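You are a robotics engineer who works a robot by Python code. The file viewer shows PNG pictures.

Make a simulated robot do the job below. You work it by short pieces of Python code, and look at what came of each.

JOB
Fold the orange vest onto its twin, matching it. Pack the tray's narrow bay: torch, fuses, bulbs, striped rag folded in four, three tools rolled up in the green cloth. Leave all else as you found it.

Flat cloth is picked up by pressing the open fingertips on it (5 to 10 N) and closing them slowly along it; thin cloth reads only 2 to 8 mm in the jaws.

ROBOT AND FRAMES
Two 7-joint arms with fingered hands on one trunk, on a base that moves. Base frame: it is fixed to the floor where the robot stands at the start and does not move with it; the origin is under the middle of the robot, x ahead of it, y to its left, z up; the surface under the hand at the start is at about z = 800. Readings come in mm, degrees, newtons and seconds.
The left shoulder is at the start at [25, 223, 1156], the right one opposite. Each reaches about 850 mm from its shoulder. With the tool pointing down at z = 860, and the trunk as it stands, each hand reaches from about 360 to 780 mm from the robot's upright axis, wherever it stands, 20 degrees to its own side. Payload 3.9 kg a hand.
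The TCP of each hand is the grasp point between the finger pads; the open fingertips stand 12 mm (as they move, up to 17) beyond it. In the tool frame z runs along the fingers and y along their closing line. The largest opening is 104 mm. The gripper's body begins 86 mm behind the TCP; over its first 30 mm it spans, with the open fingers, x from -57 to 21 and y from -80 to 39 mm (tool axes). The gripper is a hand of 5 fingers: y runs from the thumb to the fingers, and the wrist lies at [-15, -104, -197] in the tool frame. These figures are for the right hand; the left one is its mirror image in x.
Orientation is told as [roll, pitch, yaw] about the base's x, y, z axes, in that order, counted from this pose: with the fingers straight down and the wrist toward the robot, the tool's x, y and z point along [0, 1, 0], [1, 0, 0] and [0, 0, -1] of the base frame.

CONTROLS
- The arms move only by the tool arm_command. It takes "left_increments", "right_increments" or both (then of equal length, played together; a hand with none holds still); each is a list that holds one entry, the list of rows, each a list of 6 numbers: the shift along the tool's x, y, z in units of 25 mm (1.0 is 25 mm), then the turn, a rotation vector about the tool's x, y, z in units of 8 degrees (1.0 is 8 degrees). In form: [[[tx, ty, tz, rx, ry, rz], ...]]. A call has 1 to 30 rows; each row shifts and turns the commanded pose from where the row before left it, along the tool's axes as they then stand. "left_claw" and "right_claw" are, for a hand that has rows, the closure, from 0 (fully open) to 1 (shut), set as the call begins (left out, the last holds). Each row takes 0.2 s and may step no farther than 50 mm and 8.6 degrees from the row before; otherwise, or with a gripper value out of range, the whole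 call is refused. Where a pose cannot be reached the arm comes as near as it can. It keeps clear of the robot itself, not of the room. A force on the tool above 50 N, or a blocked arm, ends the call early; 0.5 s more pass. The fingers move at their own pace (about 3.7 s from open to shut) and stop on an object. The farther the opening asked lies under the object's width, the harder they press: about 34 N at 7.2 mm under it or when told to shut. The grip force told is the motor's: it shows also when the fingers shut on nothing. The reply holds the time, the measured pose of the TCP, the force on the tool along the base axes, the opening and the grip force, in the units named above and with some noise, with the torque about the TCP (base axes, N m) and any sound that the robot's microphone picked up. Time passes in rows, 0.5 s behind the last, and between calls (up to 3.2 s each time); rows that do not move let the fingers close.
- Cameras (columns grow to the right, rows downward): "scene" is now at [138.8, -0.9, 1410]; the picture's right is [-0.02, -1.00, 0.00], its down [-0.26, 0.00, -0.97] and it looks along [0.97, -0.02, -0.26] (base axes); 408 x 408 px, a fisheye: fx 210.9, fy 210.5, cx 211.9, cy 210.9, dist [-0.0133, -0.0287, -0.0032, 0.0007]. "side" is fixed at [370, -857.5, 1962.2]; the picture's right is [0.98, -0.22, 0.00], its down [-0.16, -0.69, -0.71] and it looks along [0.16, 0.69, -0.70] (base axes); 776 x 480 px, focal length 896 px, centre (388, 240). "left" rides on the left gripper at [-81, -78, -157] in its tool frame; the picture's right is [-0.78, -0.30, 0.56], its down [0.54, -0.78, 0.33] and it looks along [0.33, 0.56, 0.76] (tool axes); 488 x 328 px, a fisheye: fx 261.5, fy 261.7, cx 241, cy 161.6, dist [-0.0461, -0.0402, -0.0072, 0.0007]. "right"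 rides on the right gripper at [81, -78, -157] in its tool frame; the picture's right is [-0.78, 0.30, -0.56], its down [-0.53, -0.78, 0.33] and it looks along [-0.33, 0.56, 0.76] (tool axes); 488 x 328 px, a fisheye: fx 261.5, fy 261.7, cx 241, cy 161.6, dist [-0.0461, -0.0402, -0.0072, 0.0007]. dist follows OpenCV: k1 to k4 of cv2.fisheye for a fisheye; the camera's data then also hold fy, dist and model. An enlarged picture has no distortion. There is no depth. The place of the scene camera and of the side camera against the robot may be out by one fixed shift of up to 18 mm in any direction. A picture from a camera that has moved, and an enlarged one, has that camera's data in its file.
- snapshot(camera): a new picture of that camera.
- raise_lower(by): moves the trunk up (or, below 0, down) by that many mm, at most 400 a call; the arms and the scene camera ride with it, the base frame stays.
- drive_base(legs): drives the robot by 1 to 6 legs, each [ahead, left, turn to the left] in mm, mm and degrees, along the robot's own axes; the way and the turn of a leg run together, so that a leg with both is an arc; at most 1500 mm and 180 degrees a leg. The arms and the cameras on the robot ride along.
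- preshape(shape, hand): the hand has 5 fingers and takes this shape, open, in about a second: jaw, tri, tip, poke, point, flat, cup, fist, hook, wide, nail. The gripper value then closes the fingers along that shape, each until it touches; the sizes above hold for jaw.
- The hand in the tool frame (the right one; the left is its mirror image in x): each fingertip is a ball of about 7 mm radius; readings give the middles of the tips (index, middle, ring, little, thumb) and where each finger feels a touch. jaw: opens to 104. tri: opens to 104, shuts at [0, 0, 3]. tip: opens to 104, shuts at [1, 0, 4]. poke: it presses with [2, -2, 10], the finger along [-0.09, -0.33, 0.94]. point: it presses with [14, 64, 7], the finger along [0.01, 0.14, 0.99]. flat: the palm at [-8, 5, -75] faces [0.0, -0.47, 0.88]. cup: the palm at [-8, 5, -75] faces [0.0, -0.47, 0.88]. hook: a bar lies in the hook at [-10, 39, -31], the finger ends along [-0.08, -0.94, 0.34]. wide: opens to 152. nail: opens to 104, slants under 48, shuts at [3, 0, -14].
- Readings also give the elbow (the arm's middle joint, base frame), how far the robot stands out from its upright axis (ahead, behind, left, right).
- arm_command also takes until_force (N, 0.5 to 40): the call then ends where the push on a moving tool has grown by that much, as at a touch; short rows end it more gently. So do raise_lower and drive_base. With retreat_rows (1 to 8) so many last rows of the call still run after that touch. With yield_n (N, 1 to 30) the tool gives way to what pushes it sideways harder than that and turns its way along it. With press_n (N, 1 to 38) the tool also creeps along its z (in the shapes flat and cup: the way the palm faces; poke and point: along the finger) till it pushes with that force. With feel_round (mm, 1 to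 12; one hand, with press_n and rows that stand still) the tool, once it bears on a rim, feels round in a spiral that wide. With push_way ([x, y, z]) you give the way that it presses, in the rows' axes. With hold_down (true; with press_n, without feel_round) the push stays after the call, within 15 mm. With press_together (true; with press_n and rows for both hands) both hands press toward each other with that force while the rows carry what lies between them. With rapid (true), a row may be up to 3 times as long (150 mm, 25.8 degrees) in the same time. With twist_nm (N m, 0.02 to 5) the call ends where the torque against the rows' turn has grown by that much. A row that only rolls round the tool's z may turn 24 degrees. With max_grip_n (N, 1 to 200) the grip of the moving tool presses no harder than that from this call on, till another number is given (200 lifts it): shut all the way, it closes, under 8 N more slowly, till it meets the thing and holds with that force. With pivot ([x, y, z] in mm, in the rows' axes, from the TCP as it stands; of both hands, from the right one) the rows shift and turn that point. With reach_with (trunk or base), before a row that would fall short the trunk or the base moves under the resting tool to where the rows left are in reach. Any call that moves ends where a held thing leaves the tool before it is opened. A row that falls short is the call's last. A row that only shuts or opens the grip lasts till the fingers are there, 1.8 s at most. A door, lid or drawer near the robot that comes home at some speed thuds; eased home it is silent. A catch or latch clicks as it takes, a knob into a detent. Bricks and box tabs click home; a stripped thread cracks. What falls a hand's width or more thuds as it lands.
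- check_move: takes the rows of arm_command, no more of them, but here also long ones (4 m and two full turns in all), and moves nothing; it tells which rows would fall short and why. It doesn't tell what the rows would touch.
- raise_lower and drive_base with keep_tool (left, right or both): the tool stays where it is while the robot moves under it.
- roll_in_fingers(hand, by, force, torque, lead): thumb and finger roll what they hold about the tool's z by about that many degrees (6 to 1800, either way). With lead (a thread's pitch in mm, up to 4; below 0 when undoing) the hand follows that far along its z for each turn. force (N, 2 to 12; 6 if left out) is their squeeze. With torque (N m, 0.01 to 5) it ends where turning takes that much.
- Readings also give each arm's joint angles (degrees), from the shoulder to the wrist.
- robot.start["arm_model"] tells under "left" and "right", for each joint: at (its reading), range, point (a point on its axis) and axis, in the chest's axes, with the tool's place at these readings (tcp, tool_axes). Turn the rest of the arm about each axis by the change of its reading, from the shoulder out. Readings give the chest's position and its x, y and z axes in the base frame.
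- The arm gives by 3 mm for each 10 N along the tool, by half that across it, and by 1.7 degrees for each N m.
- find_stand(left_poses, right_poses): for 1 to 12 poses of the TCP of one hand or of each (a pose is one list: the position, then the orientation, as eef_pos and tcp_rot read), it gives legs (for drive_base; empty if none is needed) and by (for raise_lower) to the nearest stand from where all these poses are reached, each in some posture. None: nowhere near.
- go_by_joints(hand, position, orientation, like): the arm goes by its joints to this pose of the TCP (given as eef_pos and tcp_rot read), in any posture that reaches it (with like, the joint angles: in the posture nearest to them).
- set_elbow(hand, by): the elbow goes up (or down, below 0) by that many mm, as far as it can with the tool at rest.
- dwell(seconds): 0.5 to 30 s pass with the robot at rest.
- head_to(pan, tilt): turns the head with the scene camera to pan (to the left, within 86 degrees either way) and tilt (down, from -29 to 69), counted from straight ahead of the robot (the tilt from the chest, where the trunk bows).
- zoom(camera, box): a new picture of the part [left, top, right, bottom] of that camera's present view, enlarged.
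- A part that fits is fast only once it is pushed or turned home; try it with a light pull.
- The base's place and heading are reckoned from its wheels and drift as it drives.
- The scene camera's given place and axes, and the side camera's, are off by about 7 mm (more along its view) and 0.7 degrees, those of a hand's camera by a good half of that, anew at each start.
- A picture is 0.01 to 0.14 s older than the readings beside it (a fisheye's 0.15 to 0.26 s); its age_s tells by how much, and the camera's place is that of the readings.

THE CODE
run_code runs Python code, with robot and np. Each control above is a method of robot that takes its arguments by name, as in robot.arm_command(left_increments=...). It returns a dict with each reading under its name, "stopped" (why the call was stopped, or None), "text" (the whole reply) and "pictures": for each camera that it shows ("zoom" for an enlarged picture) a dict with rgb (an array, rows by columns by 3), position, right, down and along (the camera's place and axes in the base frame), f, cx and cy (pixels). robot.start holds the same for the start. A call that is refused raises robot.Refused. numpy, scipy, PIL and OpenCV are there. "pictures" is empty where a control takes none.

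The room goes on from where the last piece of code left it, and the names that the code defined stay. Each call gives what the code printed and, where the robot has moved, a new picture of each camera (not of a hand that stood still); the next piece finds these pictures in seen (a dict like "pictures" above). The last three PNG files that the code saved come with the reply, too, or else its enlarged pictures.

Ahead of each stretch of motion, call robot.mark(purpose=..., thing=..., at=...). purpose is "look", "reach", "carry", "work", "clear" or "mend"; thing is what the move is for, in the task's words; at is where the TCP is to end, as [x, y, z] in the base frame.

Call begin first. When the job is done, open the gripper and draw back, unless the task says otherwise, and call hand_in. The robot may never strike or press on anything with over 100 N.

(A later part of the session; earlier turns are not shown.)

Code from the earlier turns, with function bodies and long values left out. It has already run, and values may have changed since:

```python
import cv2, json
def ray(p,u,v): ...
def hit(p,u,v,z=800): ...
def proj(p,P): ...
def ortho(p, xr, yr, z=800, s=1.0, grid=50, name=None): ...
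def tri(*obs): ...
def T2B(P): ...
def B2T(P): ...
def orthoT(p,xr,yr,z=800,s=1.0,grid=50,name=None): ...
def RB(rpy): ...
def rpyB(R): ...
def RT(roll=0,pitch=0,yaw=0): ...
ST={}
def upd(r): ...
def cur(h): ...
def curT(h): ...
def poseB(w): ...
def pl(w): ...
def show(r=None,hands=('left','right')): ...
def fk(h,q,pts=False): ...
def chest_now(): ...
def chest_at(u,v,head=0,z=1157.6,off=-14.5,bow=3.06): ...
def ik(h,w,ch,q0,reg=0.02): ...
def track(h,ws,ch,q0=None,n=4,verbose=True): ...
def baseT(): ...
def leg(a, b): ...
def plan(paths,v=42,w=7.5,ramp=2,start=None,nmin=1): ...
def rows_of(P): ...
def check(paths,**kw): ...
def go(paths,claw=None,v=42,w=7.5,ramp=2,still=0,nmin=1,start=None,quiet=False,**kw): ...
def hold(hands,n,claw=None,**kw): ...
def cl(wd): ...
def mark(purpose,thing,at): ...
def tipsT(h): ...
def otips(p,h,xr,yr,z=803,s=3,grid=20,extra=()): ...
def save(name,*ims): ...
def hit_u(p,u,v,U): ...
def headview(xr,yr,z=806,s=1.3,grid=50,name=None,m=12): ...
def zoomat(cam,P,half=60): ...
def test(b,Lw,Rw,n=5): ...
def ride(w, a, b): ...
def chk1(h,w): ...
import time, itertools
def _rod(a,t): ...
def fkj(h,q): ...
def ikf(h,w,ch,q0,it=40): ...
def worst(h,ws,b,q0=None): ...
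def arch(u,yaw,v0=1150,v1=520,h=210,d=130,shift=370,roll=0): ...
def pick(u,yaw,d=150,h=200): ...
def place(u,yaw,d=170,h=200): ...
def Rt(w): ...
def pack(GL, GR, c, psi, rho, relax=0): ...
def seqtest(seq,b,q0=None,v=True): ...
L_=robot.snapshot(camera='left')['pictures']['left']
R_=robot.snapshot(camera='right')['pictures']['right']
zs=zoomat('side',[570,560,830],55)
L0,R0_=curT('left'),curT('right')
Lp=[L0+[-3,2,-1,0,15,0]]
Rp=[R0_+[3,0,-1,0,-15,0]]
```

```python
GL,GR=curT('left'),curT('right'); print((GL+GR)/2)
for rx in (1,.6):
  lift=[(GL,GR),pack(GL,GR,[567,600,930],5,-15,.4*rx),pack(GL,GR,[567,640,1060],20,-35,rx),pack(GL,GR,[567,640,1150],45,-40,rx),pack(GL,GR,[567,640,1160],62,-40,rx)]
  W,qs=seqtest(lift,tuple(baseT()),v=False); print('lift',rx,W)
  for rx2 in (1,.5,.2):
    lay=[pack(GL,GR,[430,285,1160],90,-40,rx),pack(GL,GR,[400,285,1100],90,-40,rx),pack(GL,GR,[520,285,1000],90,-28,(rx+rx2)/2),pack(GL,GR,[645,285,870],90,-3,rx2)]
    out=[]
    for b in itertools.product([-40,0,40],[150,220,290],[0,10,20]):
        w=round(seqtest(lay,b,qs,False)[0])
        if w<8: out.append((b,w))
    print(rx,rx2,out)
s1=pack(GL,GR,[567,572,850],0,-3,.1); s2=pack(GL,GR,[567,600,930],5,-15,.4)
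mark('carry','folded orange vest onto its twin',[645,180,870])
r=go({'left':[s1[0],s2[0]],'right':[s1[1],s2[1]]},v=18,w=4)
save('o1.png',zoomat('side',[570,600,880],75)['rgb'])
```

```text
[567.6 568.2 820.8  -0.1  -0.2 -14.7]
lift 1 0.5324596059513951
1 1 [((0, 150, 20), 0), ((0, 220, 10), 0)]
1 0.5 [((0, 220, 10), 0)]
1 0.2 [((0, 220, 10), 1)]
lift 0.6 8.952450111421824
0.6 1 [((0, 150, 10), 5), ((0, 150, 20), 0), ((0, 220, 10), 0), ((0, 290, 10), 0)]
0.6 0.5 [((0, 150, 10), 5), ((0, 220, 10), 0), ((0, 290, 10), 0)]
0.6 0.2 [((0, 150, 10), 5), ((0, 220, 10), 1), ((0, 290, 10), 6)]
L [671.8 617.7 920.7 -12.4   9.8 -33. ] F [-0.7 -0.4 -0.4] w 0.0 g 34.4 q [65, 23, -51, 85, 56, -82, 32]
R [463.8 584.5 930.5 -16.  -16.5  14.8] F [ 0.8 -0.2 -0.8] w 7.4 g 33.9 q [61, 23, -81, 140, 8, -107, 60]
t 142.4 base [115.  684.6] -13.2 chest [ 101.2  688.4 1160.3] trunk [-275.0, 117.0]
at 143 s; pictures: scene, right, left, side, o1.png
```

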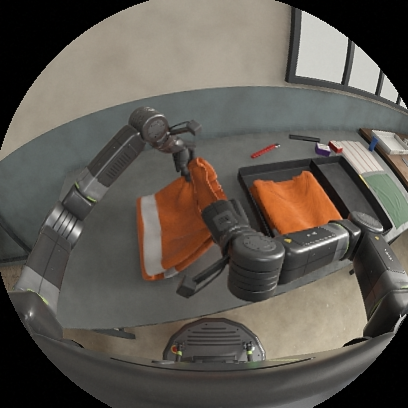

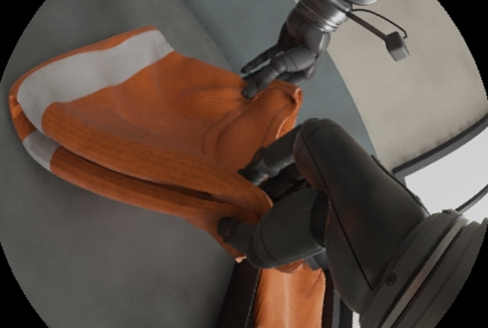

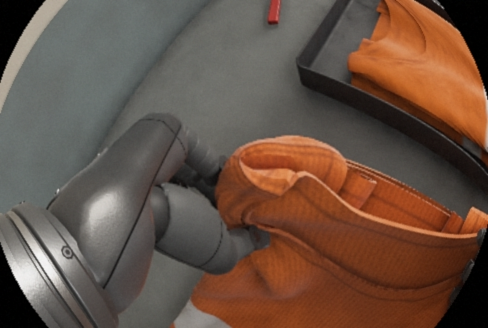

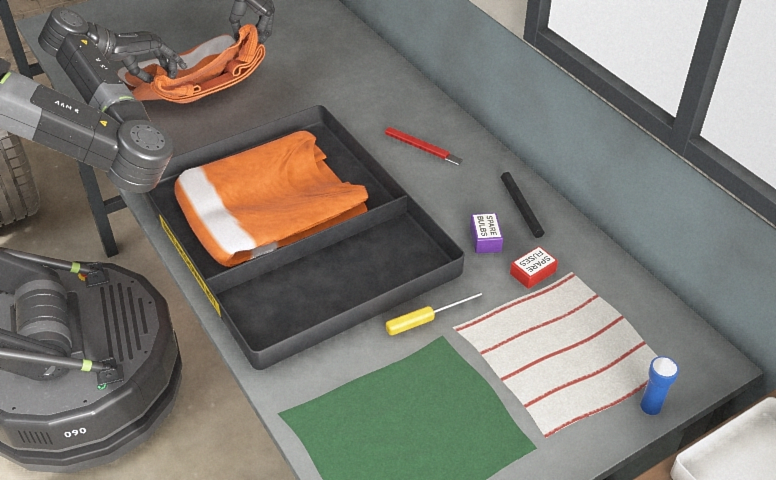

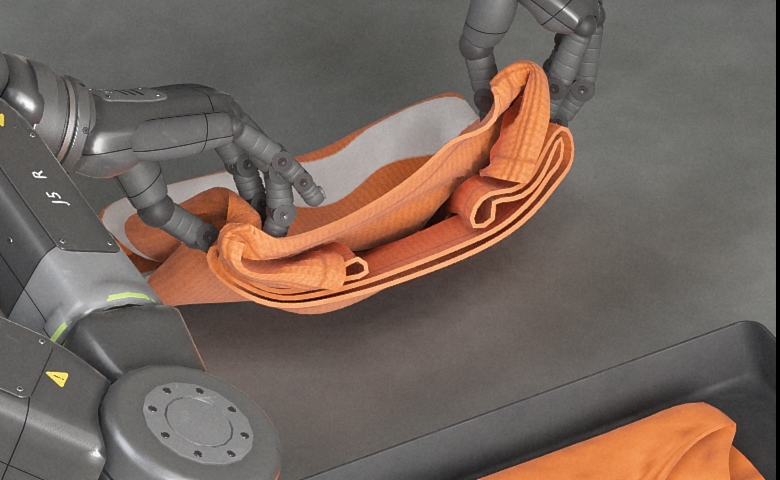

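```python
s3=pack(GL,GR,[567,640,1050],15,-35,.8); s4=pack(GL,GR,[567,630,1140],42,-42,.8); s5=pack(GL,GR,[565,610,1160],66,-42,.8)
check({'left':[s3[0],s4[0],s5[0]],'right':[s3[1],s4[1],s5[1]]},v=22,w=5)
```

```text
20 rows; every row is in reach
left fingertips at the last pose, as now bent (base frame): [[359.0, 862.0, 1153.0], [348.0, 872.0, 1141.0], [334.0, 880.0, 1135.0], [319.0, 893.0, 1138.0], [339.0, 844.0, 1143.0]]
right fingertips at the last pose, as now bent (base frame): [[335.0, 663.0, 1160.0], [351.0, 662.0, 1174.0], [356.0, 656.0, 1187.0], [359.0, 690.0, 1205.0], [336.0, 637.0, 1164.0]]
at 143 s; pictures: scene, side
```

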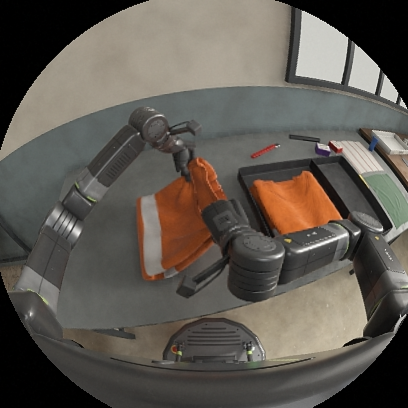

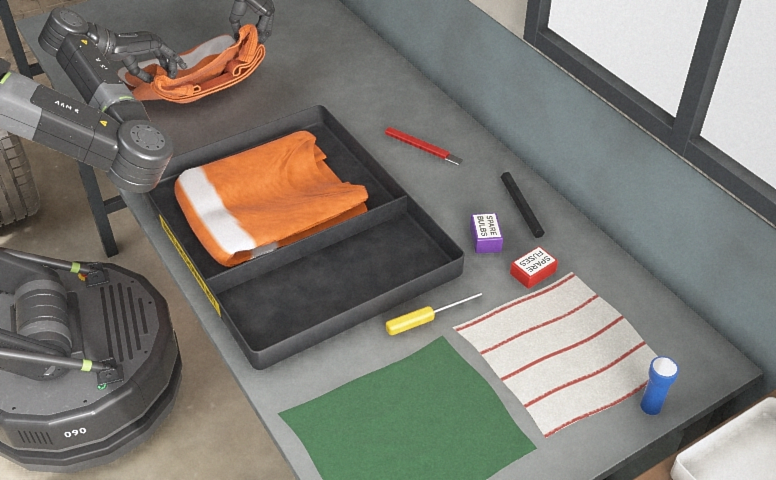

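```python
s3=pack(GL,GR,[567,645,1050],10,-35,.8); s4=pack(GL,GR,[567,635,1140],36,-42,.8)
r=go({'left':[s3[0],s4[0],s5[0]],'right':[s3[1],s4[1],s5[1]]},v=22,w=5)
print(ST['left_fingertips'],ST['right_fingertips'])
save('o1.png',zoomat('side',[520,610,1000],100)['rgb'])
```

```text
L [ 604.8  707.3 1151.9  -35.5  -17.4   34.8] F [-0.7 -2.2 -0.6] w 0.0 g 34.1 q [102, 38, -76, 131, 43, -115, 129]
R [ 526.5  510.3 1168.2  -41.8   -1.3   74.3] F [ 0.6  1.5 -1.4] w 3.0 g 33.6 q [109, 49, -74, 123, 85, -61, -19]
t 147.6 base [115.  684.6] -13.2 chest [ 100.8  687.7 1159.9] trunk [-275.0, 117.0]
[[-7.4, 5.6, 4.5], [12.2, 6.4, 7.7], [27.4, -0.8, 0.8], [43.4, 2.1, -11.5], [3.8, -17.5, 1.9]] [[6.9, 12.4, 6.0], [-6.6, 10.0, 6.6], [-26.3, 1.0, -2.3], [-43.6, 38.5, -11.2], [10.5, -12.2, 2.9]]
at 148 s; pictures: scene, right, left, side, o1.png
```

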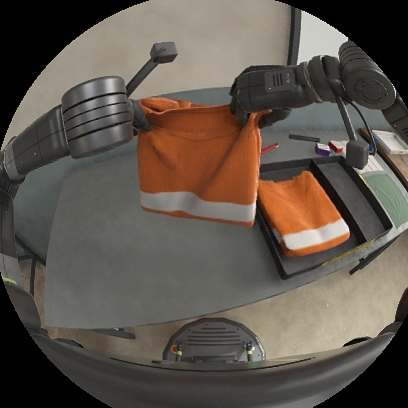

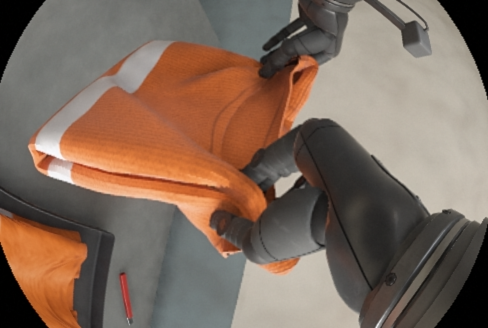

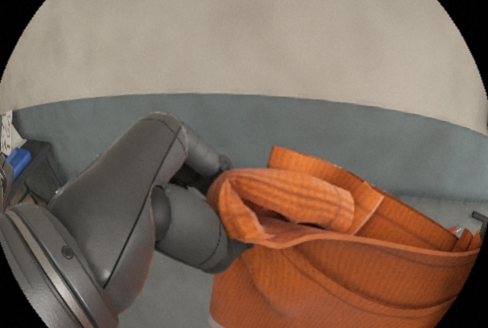

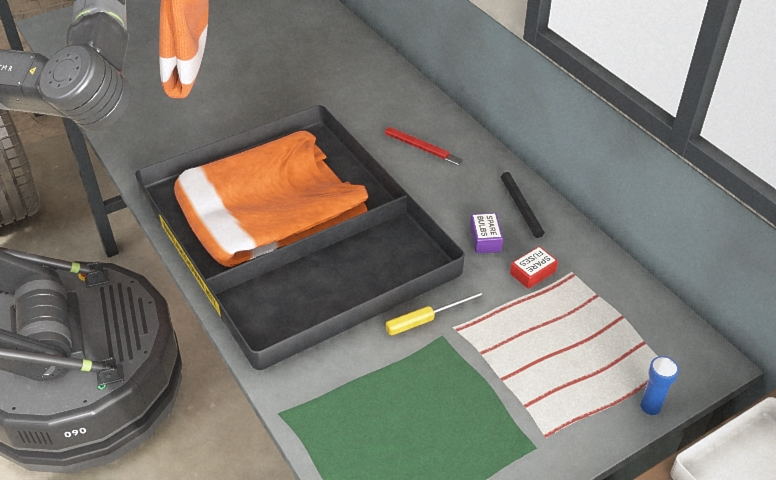

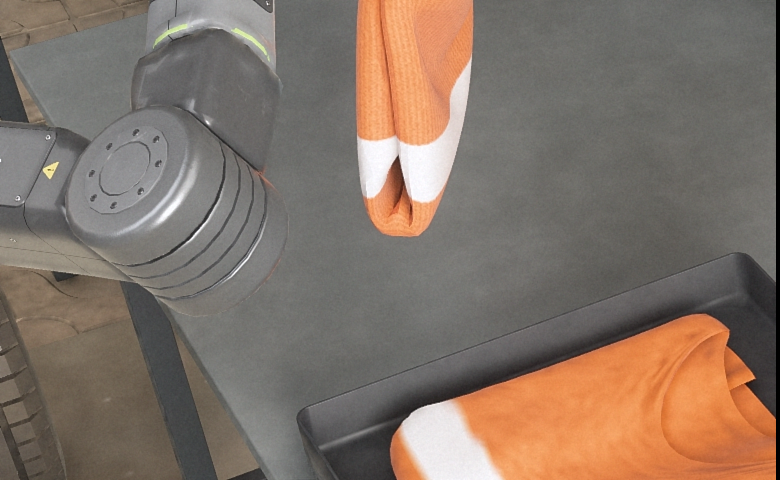

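```python
S3=dict(seen)
X,e=tri((S3['scene'],252,226),(S3['side'],179,97),(S3['right'],33,160)); print('bottom right corner',B2T(X),e)
zh=robot.zoom(camera='scene',box=[245,150,375,280])['pictures']['zoom']
zs=robot.zoom(camera='side',box=[160,115,390,275])['pictures']['zoom']
ims=[]
for z in (830,850):
    ims.append(orthoT(zh,(340,780),(100,470),z=z,s=1.0,grid=50)); ims.append(orthoT(zs,(340,780),(100,470),z=z,s=1.0,grid=50))
save('o1.png',*ims)
save('o2.png',cv2.resize(zh['rgb'],None,fx=1.6,fy=1.6,interpolation=cv2.INTER_CUBIC),zs['rgb'])
```

```text
bottom right corner [469.6 505.5 926.8] [9.3 8.5 1.6]
at 149 s; pictures: o1.png, o2.png
```

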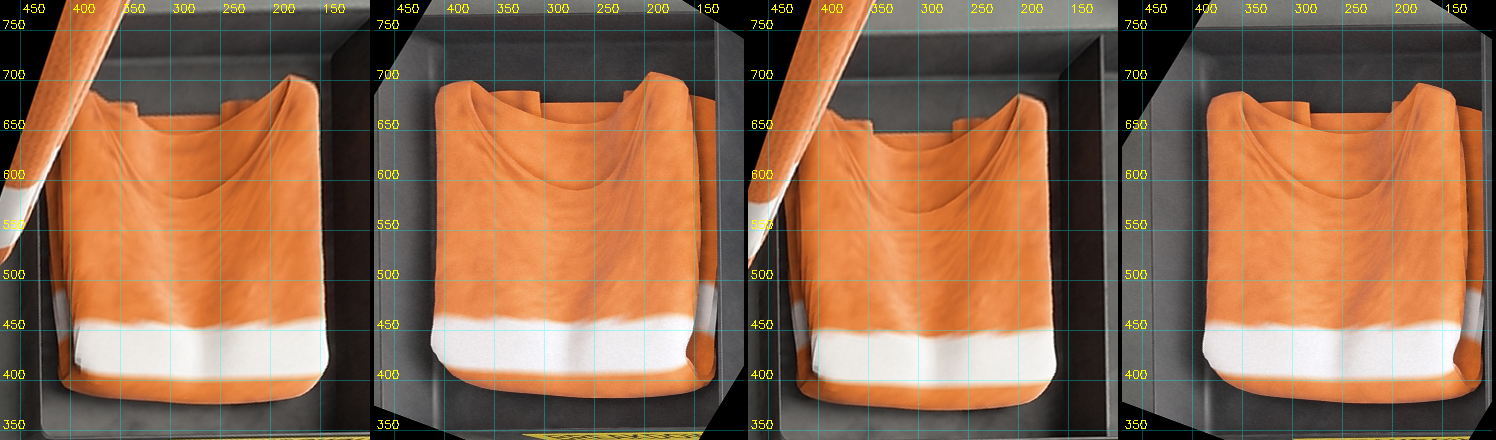

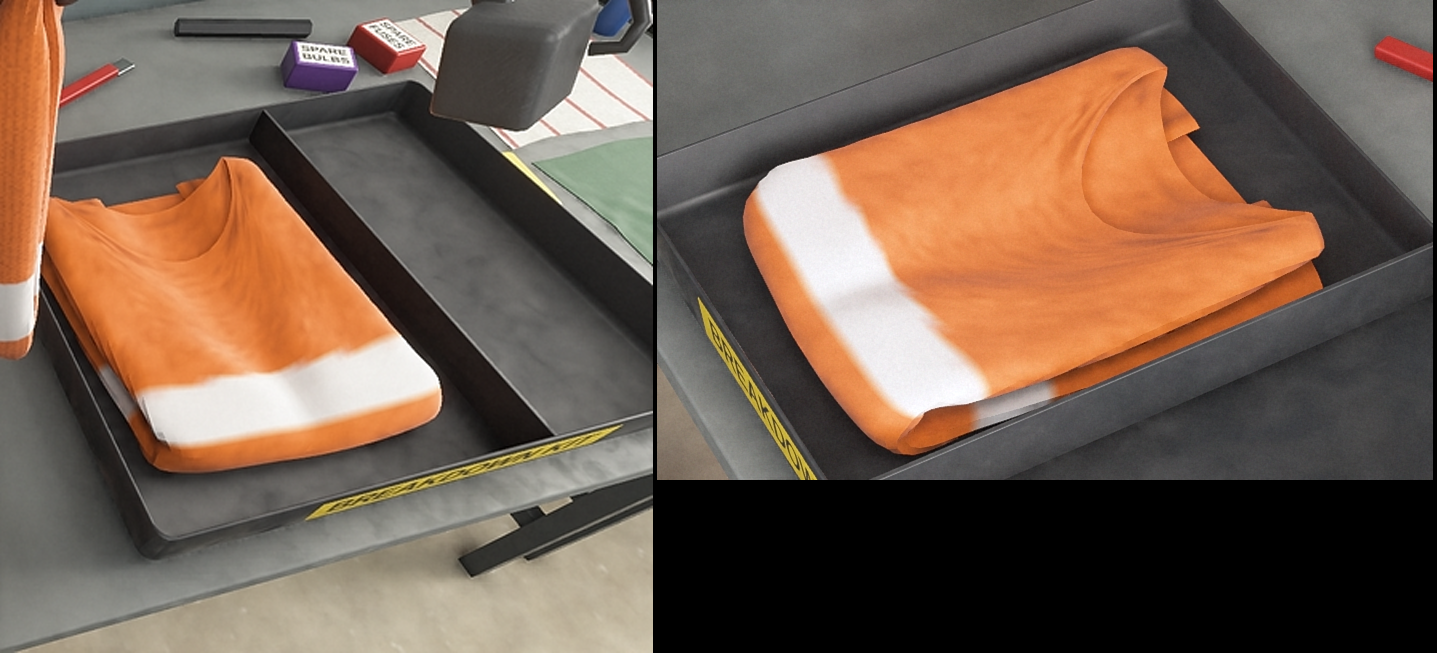

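```python
a=baseT(); b=np.array([5,222,10.])
print(ride(curT('left'),a,b),ride(curT('right'),a,b))
r=upd(robot.drive_base(legs=[leg(a,b)])); show(r)
S4=dict(); 
for c in ('scene','side','left','right'): S4[c]=robot.snapshot(camera=c)['pictures'][c]
```

```text
[ 446.3  435.8 1151.9  -35.5  -17.4   58. ] [ 451.9  223.9 1168.2  -41.8   -1.3   97.5]
L [ 444.6  421.2 1152.2  -35.4  -17.4   57.8] F [ 0.4 -3.  -0.7] w 0.0 g 34.0 q [102, 38, -76, 131, 44, -115, 129]
R [ 449.5  210.2 1168.   -41.8   -1.3   97.4] F [ 0.   1.9 -1.4] w 3.0 g 33.7 q [109, 49, -74, 123, 85, -61, -18]
t 152.3 base [  2.2 208.7] 9.9 chest [ -11.   205.9 1159.9] trunk [-275.0, 117.0]
at 154 s; pictures: scene, right, left, side
```

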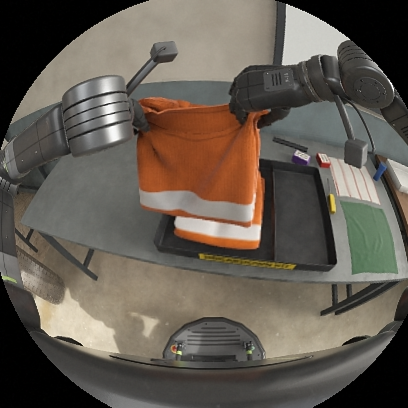

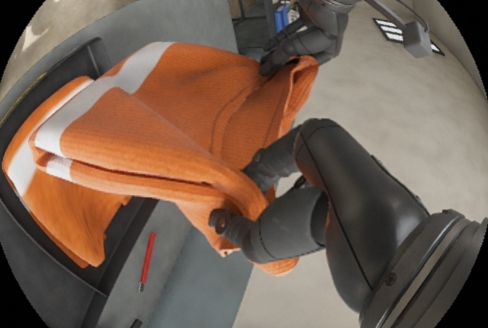

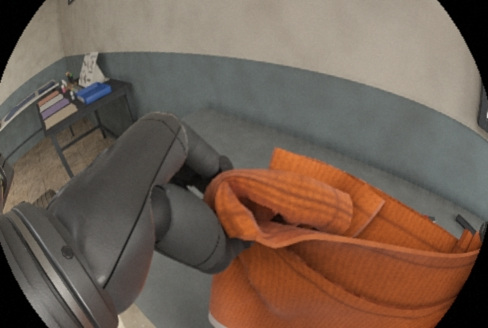

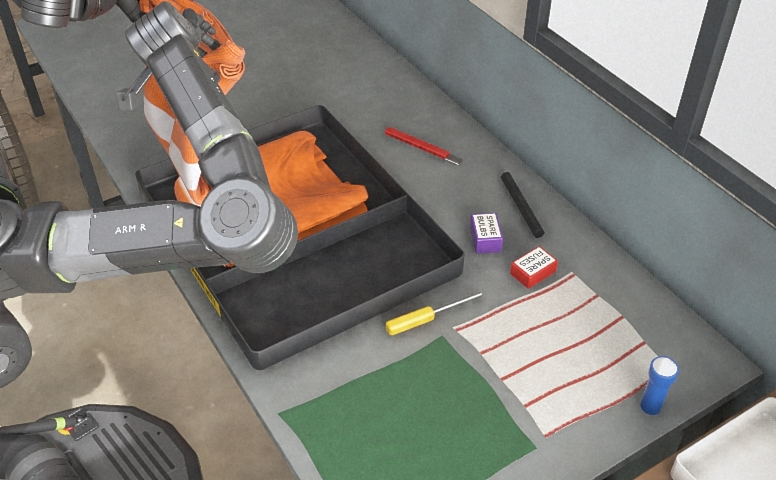

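```python
a,zh=headview((300,560),(100,500),z=830,s=1.8,grid=20)
b=orthoT(zh,(300,560),(100,500),z=925,s=1.8,grid=20)
save('o1.png',a,b)
zr=robot.zoom(camera='right',box=[0,30,200,290])['pictures']['zoom']
save('o2.png',cv2.resize(zh['rgb'],None,fx=1.5,fy=1.5,interpolation=cv2.INTER_CUBIC),zr['rgb'])
X,e=tri((S4['scene'],252,226),(S4['right'],33,160)); print('bottom right corner',B2T(X),e)
X,e=tri((S4['scene'],140,207),(S4['right'],155,42)); print('bottom left corner',B2T(X),e)
```

```text
bottom right corner [402.3 182.3 913.8] [4.7 4.7]
bottom left corner [386.4 459.2 945. ] [2. 2.]
at 158 s; pictures: o1.png, o2.png
```

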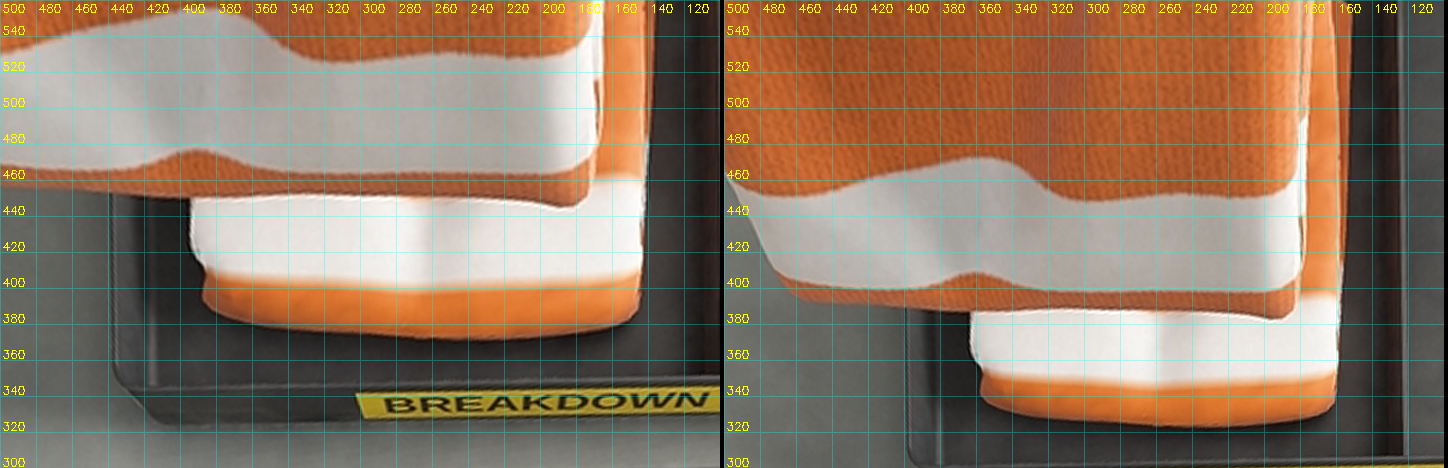

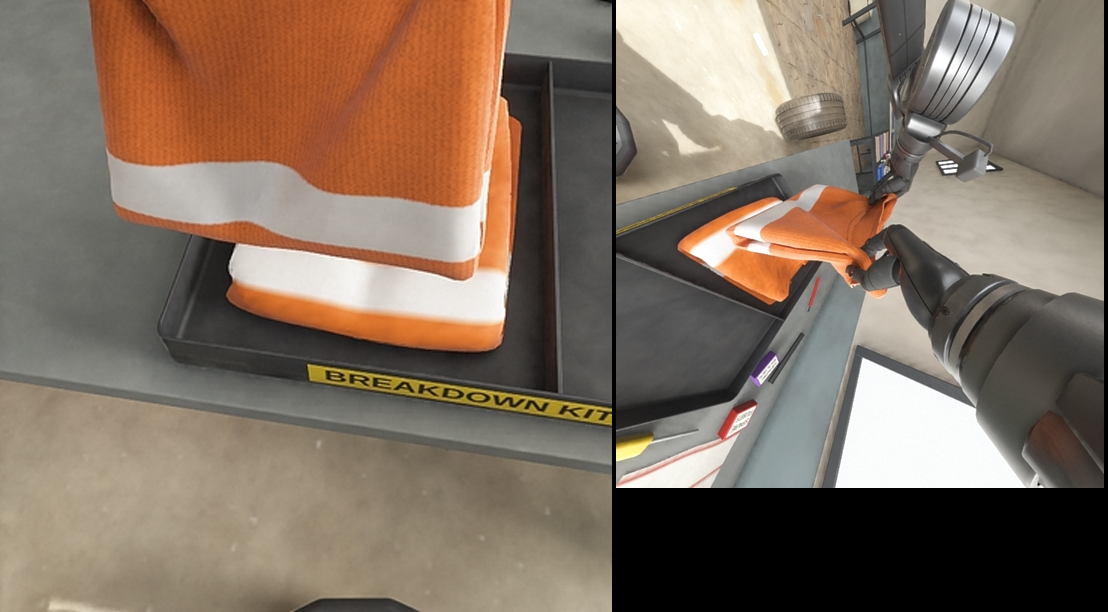

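```python
def PK(c,rho,rx,dzl=0,psi=90.5):
    l,r_=pack(GL,GR,c,psi,rho,rx); l[2]+=dzl; return l,r_
S_=[PK([440,268,1120],-42,.8,-10),PK([442,266,1072],-42,.8,-10),PK([500,266,1036],-38,.7,-8),PK([556,266,982],-28,.55,-4)]
for s in S_: print(np.round(s[0]),np.round(s[1]))
P={'left':[s[0] for s in S_],'right':[s[1] for s in S_]}
fin=[PK([598,266,916],-14,.4),PK([616,266,868],-2,.2)]
check({'left':P['left']+[s[0] for s in fin],'right':P['right']+[s[1] for s in fin]},v=20,w=5)
```

```text
[ 435.  374. 1102.  -35.  -17.   59.] [ 445.  162. 1128.  -42.   -1.   99.]
[ 437.  372. 1054.  -35.  -17.   59.] [ 447.  160. 1080.  -42.   -1.   99.]
[ 495.  372. 1020.  -31.  -13.   57.] [ 505.  160. 1044.  -38.   -4.  101.]
[550. 372. 971. -23.  -3.  53.] [562. 160. 989. -29. -10. 102.]
23 rows; every row is in reach
left fingertips at the last pose, as now bent (base frame): [[466.0, 546.0, 858.0], [447.0, 552.0, 853.0], [431.0, 553.0, 862.0], [418.0, 564.0, 873.0], [447.0, 532.0, 870.0]]
right fingertips at the last pose, as now bent (base frame): [[529.0, 361.0, 872.0], [542.0, 364.0, 871.0], [566.0, 362.0, 875.0], [568.0, 395.0, 900.0], [536.0, 338.0, 865.0]]
at 162 s; pictures: scene, side
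```

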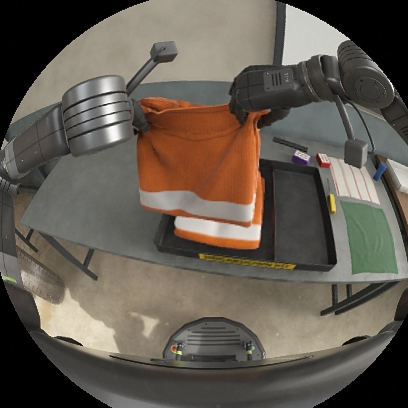

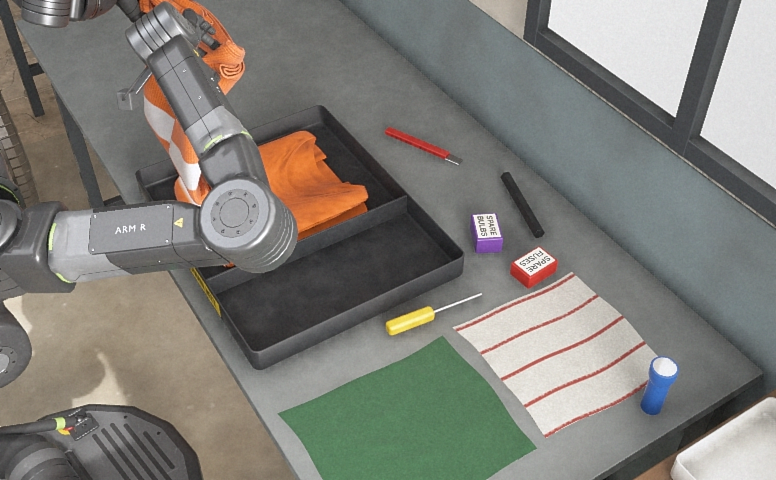

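```python
S_=[PK([440,274,1120],-42,.8,-7),PK([440,272,1072],-42,.8,-7),PK([498,271,1036],-38,.7,-6),PK([554,270,982],-28,.55,-3)]
r=go({'left':[s[0] for s in S_],'right':[s[1] for s in S_]},v=18,w=5)
a,zh=headview((300,740),(80,480),z=845,s=1.8,grid=20)
save('o1.png',a,cv2.resize(zh['rgb'],None,fx=1.7,fy=1.7,interpolation=cv2.INTER_CUBIC))
save('o2.png',zoomat('side',[480,270,870],70)['rgb'])
```

```text
L [547.9 375.3 971.5 -23.   -2.7  53.5] F [ 0.3 -1.6 -0.4] w 0.0 g 34.2 q [100, 25, -100, 102, 49, -86, 132]
R [560.5 164.1 988.6 -28.4  -9.7 101.9] F [-0.2  1.2 -0.6] w 3.2 g 34.5 q [83, 53, -78, 98, 107, -45, -63]
t 169.3 base [  2.2 208.7] 9.9 chest [  -9.8  205.9 1158.1] trunk [-275.0, 117.0]
at 170 s; pictures: scene, right, left, side, o1.png, o2.png
```

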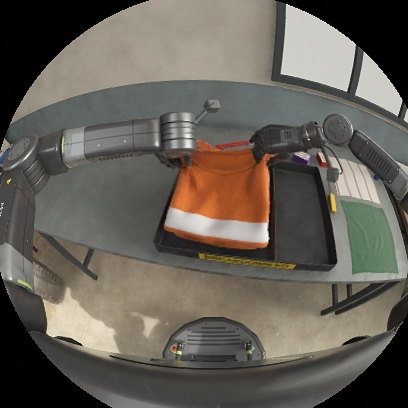

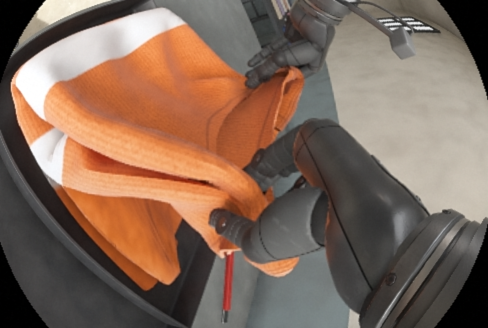

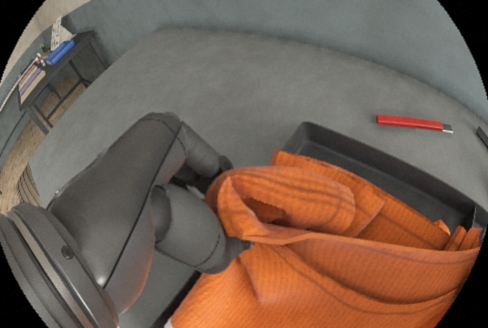

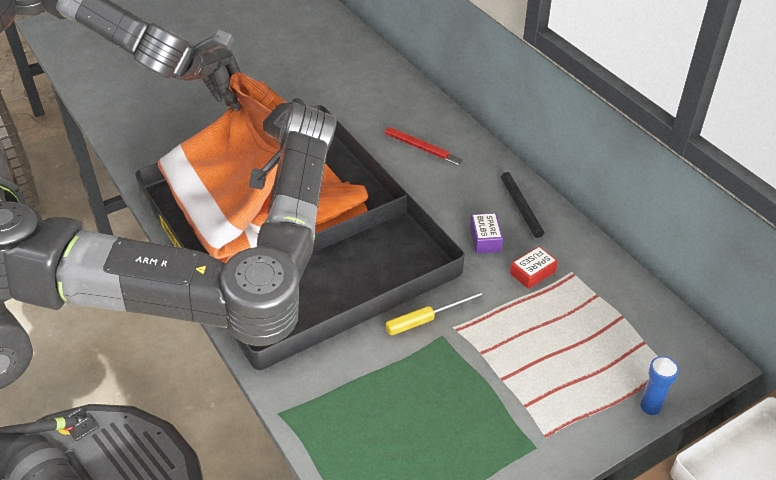

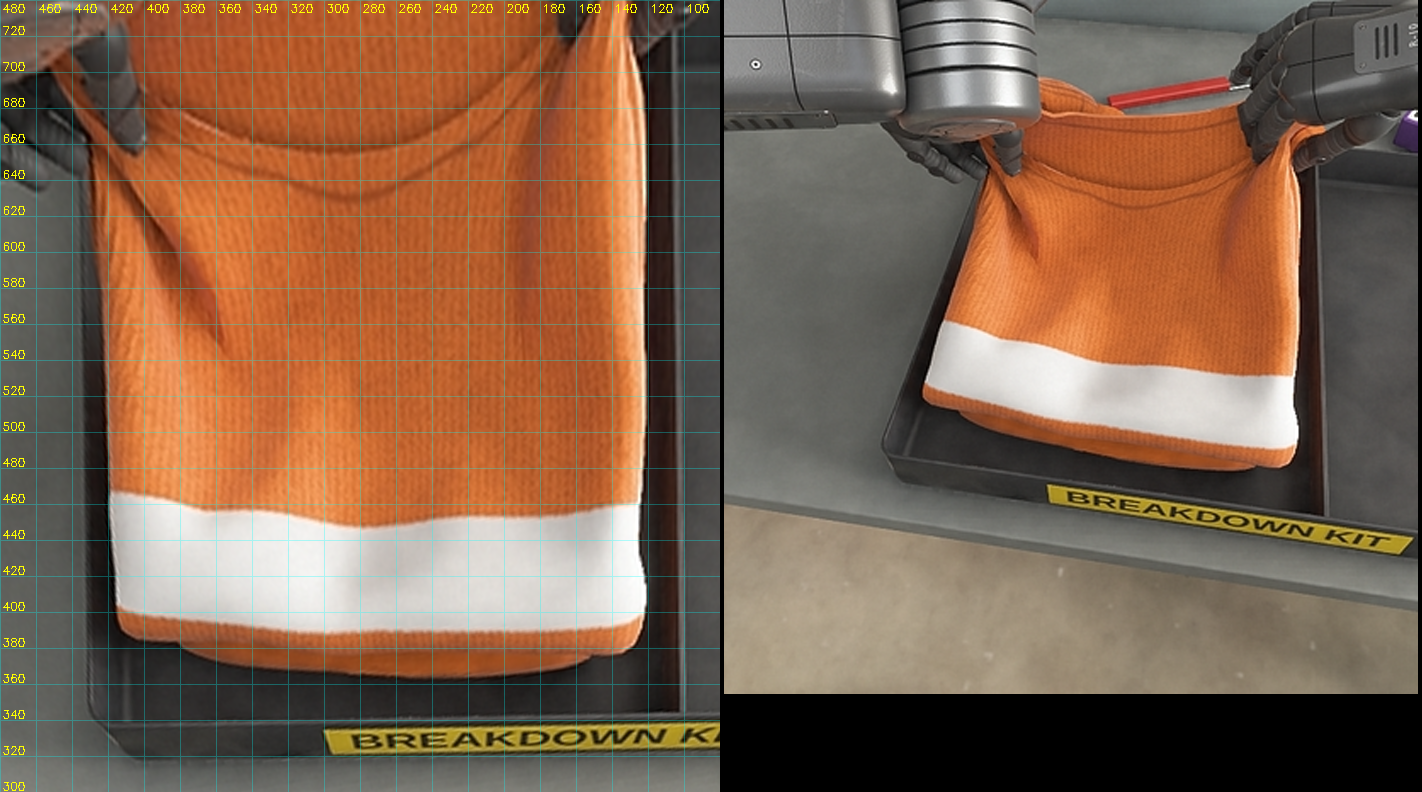

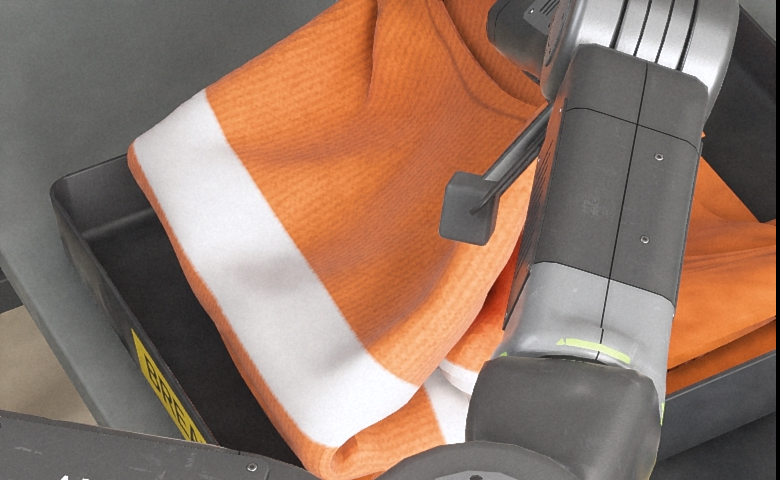

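```python
fin=[PK([598,270,922],-14,.4),PK([617,270,872],-2,.2)]
r=go({'left':[s[0] for s in fin],'right':[s[1] for s in fin]},v=14,w=4)
a,zh=headview((300,740),(80,480),z=865,s=1.8,grid=20)
save('o1.png',a,cv2.resize(zh['rgb'],None,fx=1.7,fy=1.7,interpolation=cv2.INTER_CUBIC))
save('o2.png',zoomat('side',[560,270,860],70)['rgb'])
print(tipsT('left'),tipsT('right'))
```

```text
L [607.2 376.1 871.   -1.4  23.9  55. ] F [0.4 1.  6. ] w 0.0 g 34.5 q [88, 6, -94, 45, 77, -81, 86]
R [625.7 164.6 877.9  -2.6 -25.6  97.2] F [-0.6 -1.2  5.1] w 3.2 g 34.1 q [72, 28, -68, 40, 133, -74, -92]
t 172.5 base [  2.2 208.6] 9.9 chest [ -10.7  205.6 1159.5] trunk [-275.0, 117.0]
[[612.5 371.3 866.9]
 [599.4 384.  863. ]
 [584.3 391.  869.9]
 [575.  406.1 879.7]
 [589.9 365.5 876.7]] [[617.4 177.5 877.6]
 [631.1 177.1 876.5]
 [651.8 167.2 881.5]
 [664.8 198.7 906.4]
 [615.8 154.7 871.1]]
at 173 s; pictures: scene, right, left, side, o1.png, o2.png
```

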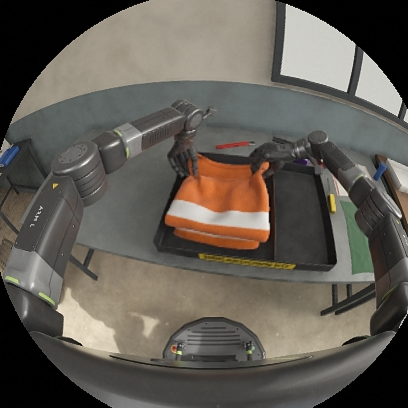

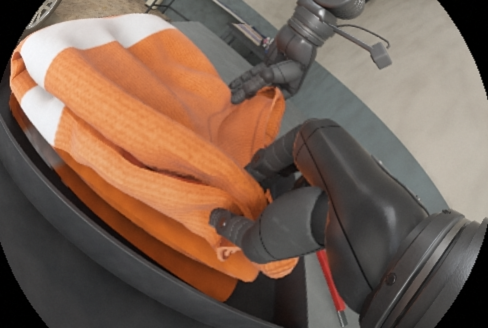

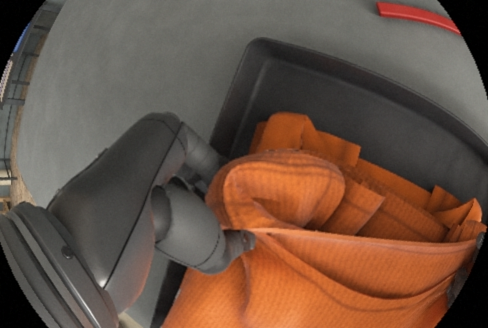

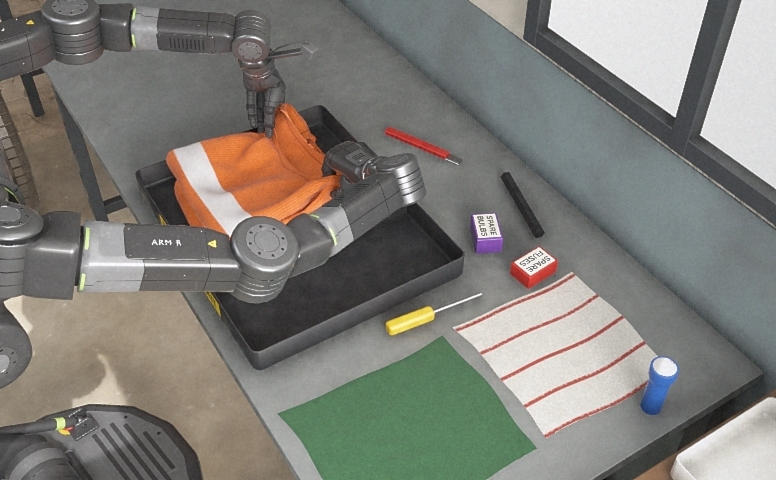

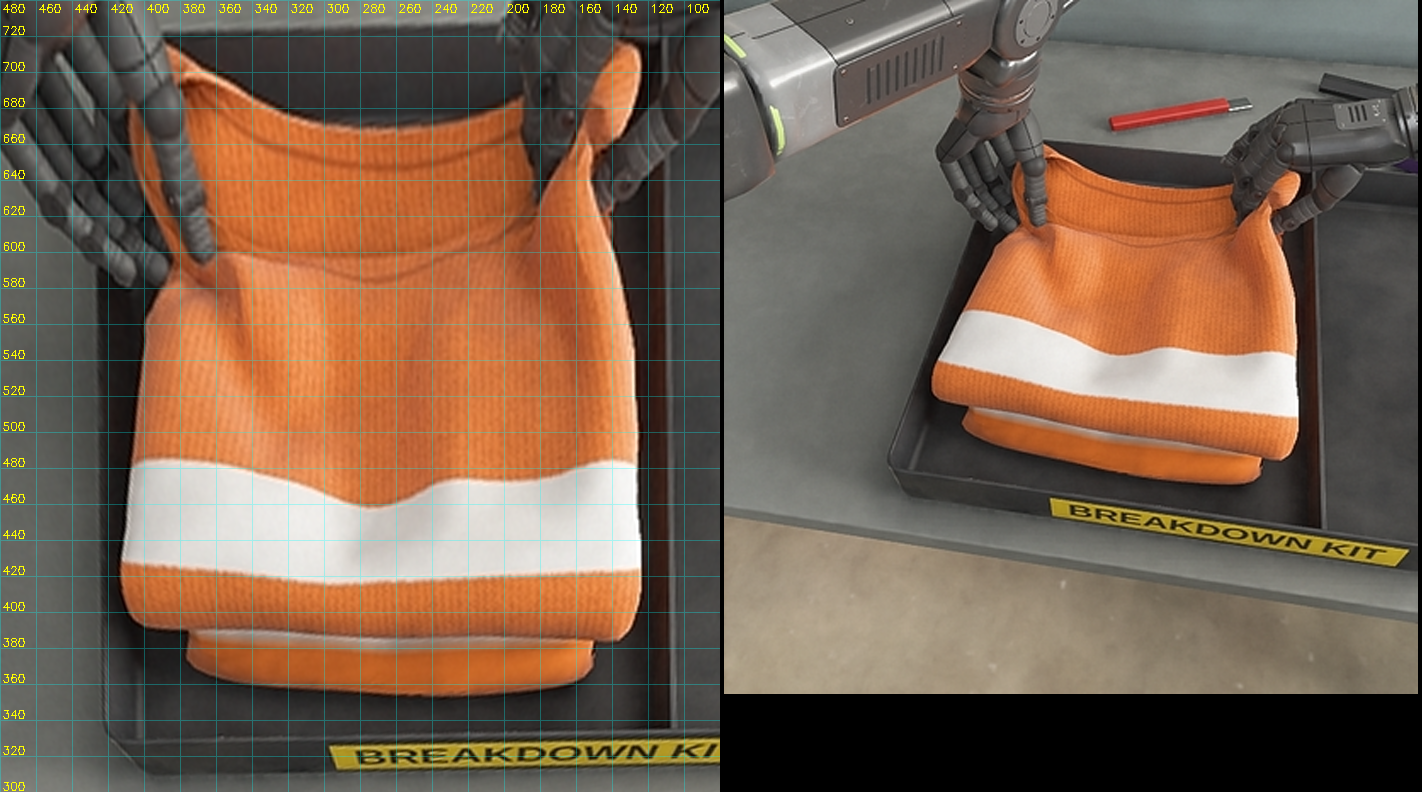

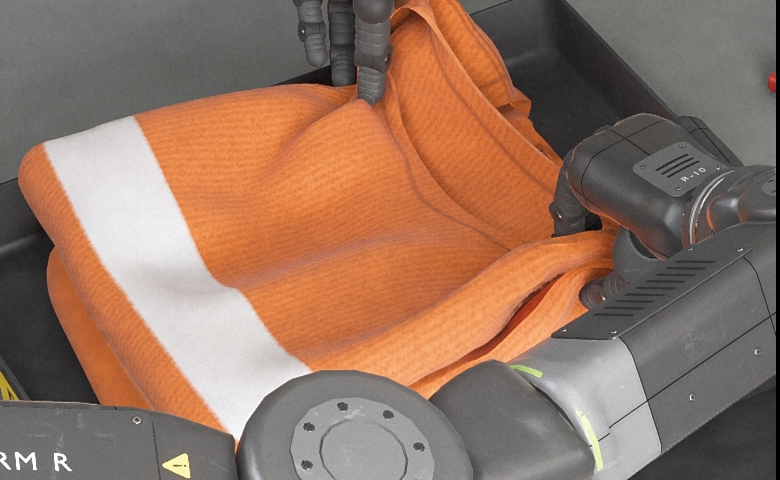

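```python
mark('clear','let go of the orange vest on its twin',[600,90,960])
L0,R0_=curT('left'),curT('right')
Lp=[[616,394,880,0,10,55]]; Rp=[[628,143,884,0,-10,97]]
r=go({'left':Lp,'right':Rp},claw={'left':cl(50),'right':cl(50)},v=14,w=4,ramp=0,nmin=9,quiet=True)
Lp=[[630,425,890,0,4,52],[610,470,960,0,0,35]]; Rp=[[630,110,892,0,-4,94],[600,70,960,0,0,70]]
r=go({'left':Lp,'right':Rp},v=20)
a,zh=headview((300,760),(80,480),z=870,s=1.7,grid=20)
save('o1.png',a,cv2.resize(zh['rgb'],None,fx=1.7,fy=1.7,interpolation=cv2.INTER_CUBIC))
save('o2.png',zoomat('side',[560,270,860],75)['rgb'])
```

```text
L [609.6 470.9 960.    0.2  -0.4  35.2] F [ 0.3 -0.2  0. ] w 49.9 g 0.1 q [102, 24, -105, 75, 63, -74, 83]
R [599.4  70.1 959.   -0.1   0.   70. ] F [0.1 0.1 0.1] w 50.6 g 0.0 q [91, 51, -87, 80, 110, -60, -37]
t 178.9 base [  2.2 208.6] 9.9 chest [  -9.8  205.8 1160.5] trunk [-275.0, 117.0]
at 179 s; pictures: scene, right, left, side, o1.png, o2.png
```

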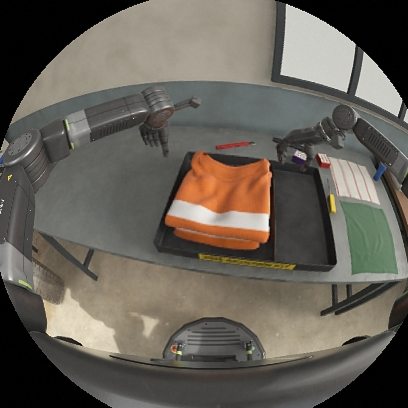

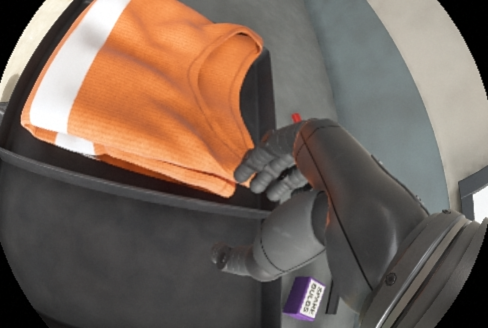

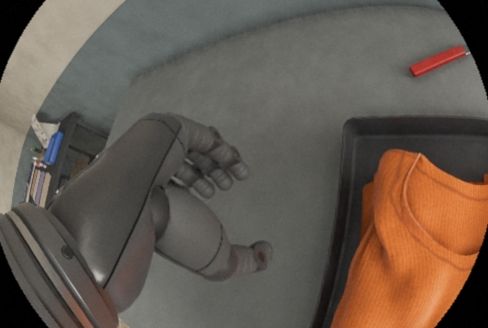

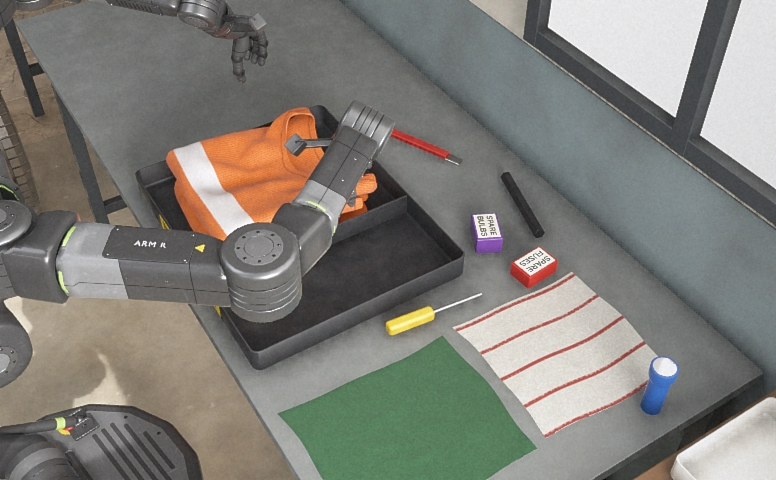

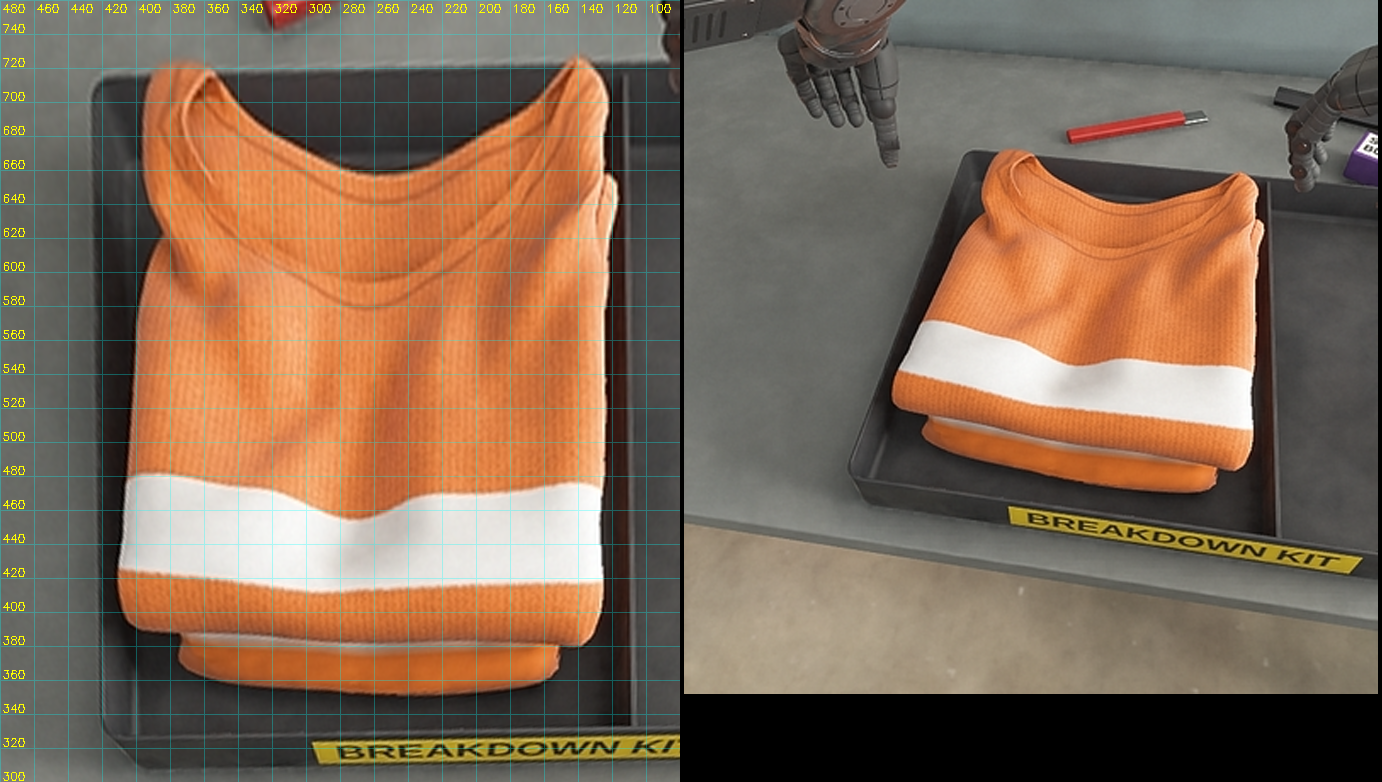

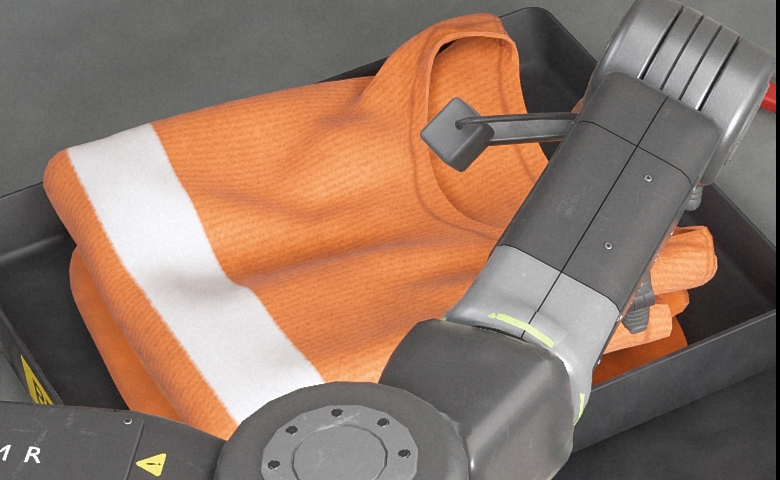

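```python
a=baseT(); b=np.array([150,-170,0.])
print(ride(curT('left'),a,b),ride(curT('right'),a,b))
mark('reach','torch',ride(curT('right'),a,b))
r=upd(robot.drive_base(legs=[leg(a,b)])); show(r)
S5={c:robot.snapshot(camera=c)['pictures'][c] for c in ('scene','side','left','right')}
a1,zh=headview((300,1040),(-560,420),z=802,s=1.2,grid=50,name='o1.png')
save('o2.png',zoomat('side',[560,270,860],75)['rgb'])
```

```text
[793.5 -16.  960.    0.2  -0.4  25.3] [ 714.5 -409.1  959.    -0.1    0.    60.1]
L [797.7 -18.4 960.1   0.2  -0.4  25.4] F [ 0.6 -0.1  0.2] w 49.9 g 0.1 q [102, 24, -105, 75, 63, -74, 83]
R [ 719.4 -411.2  959.3   -0.1    0.    60.3] F [0.  0.  0.2] w 50.6 g 0.1 q [91, 51, -87, 80, 110, -60, -37]
t 182.2 base [ 158.  -176.9] 0.1 chest [ 142.3 -173.7 1160.5] trunk [-275.0, 116.0]
at 182 s; pictures: scene, right, left, side, o1.png, o2.png
```

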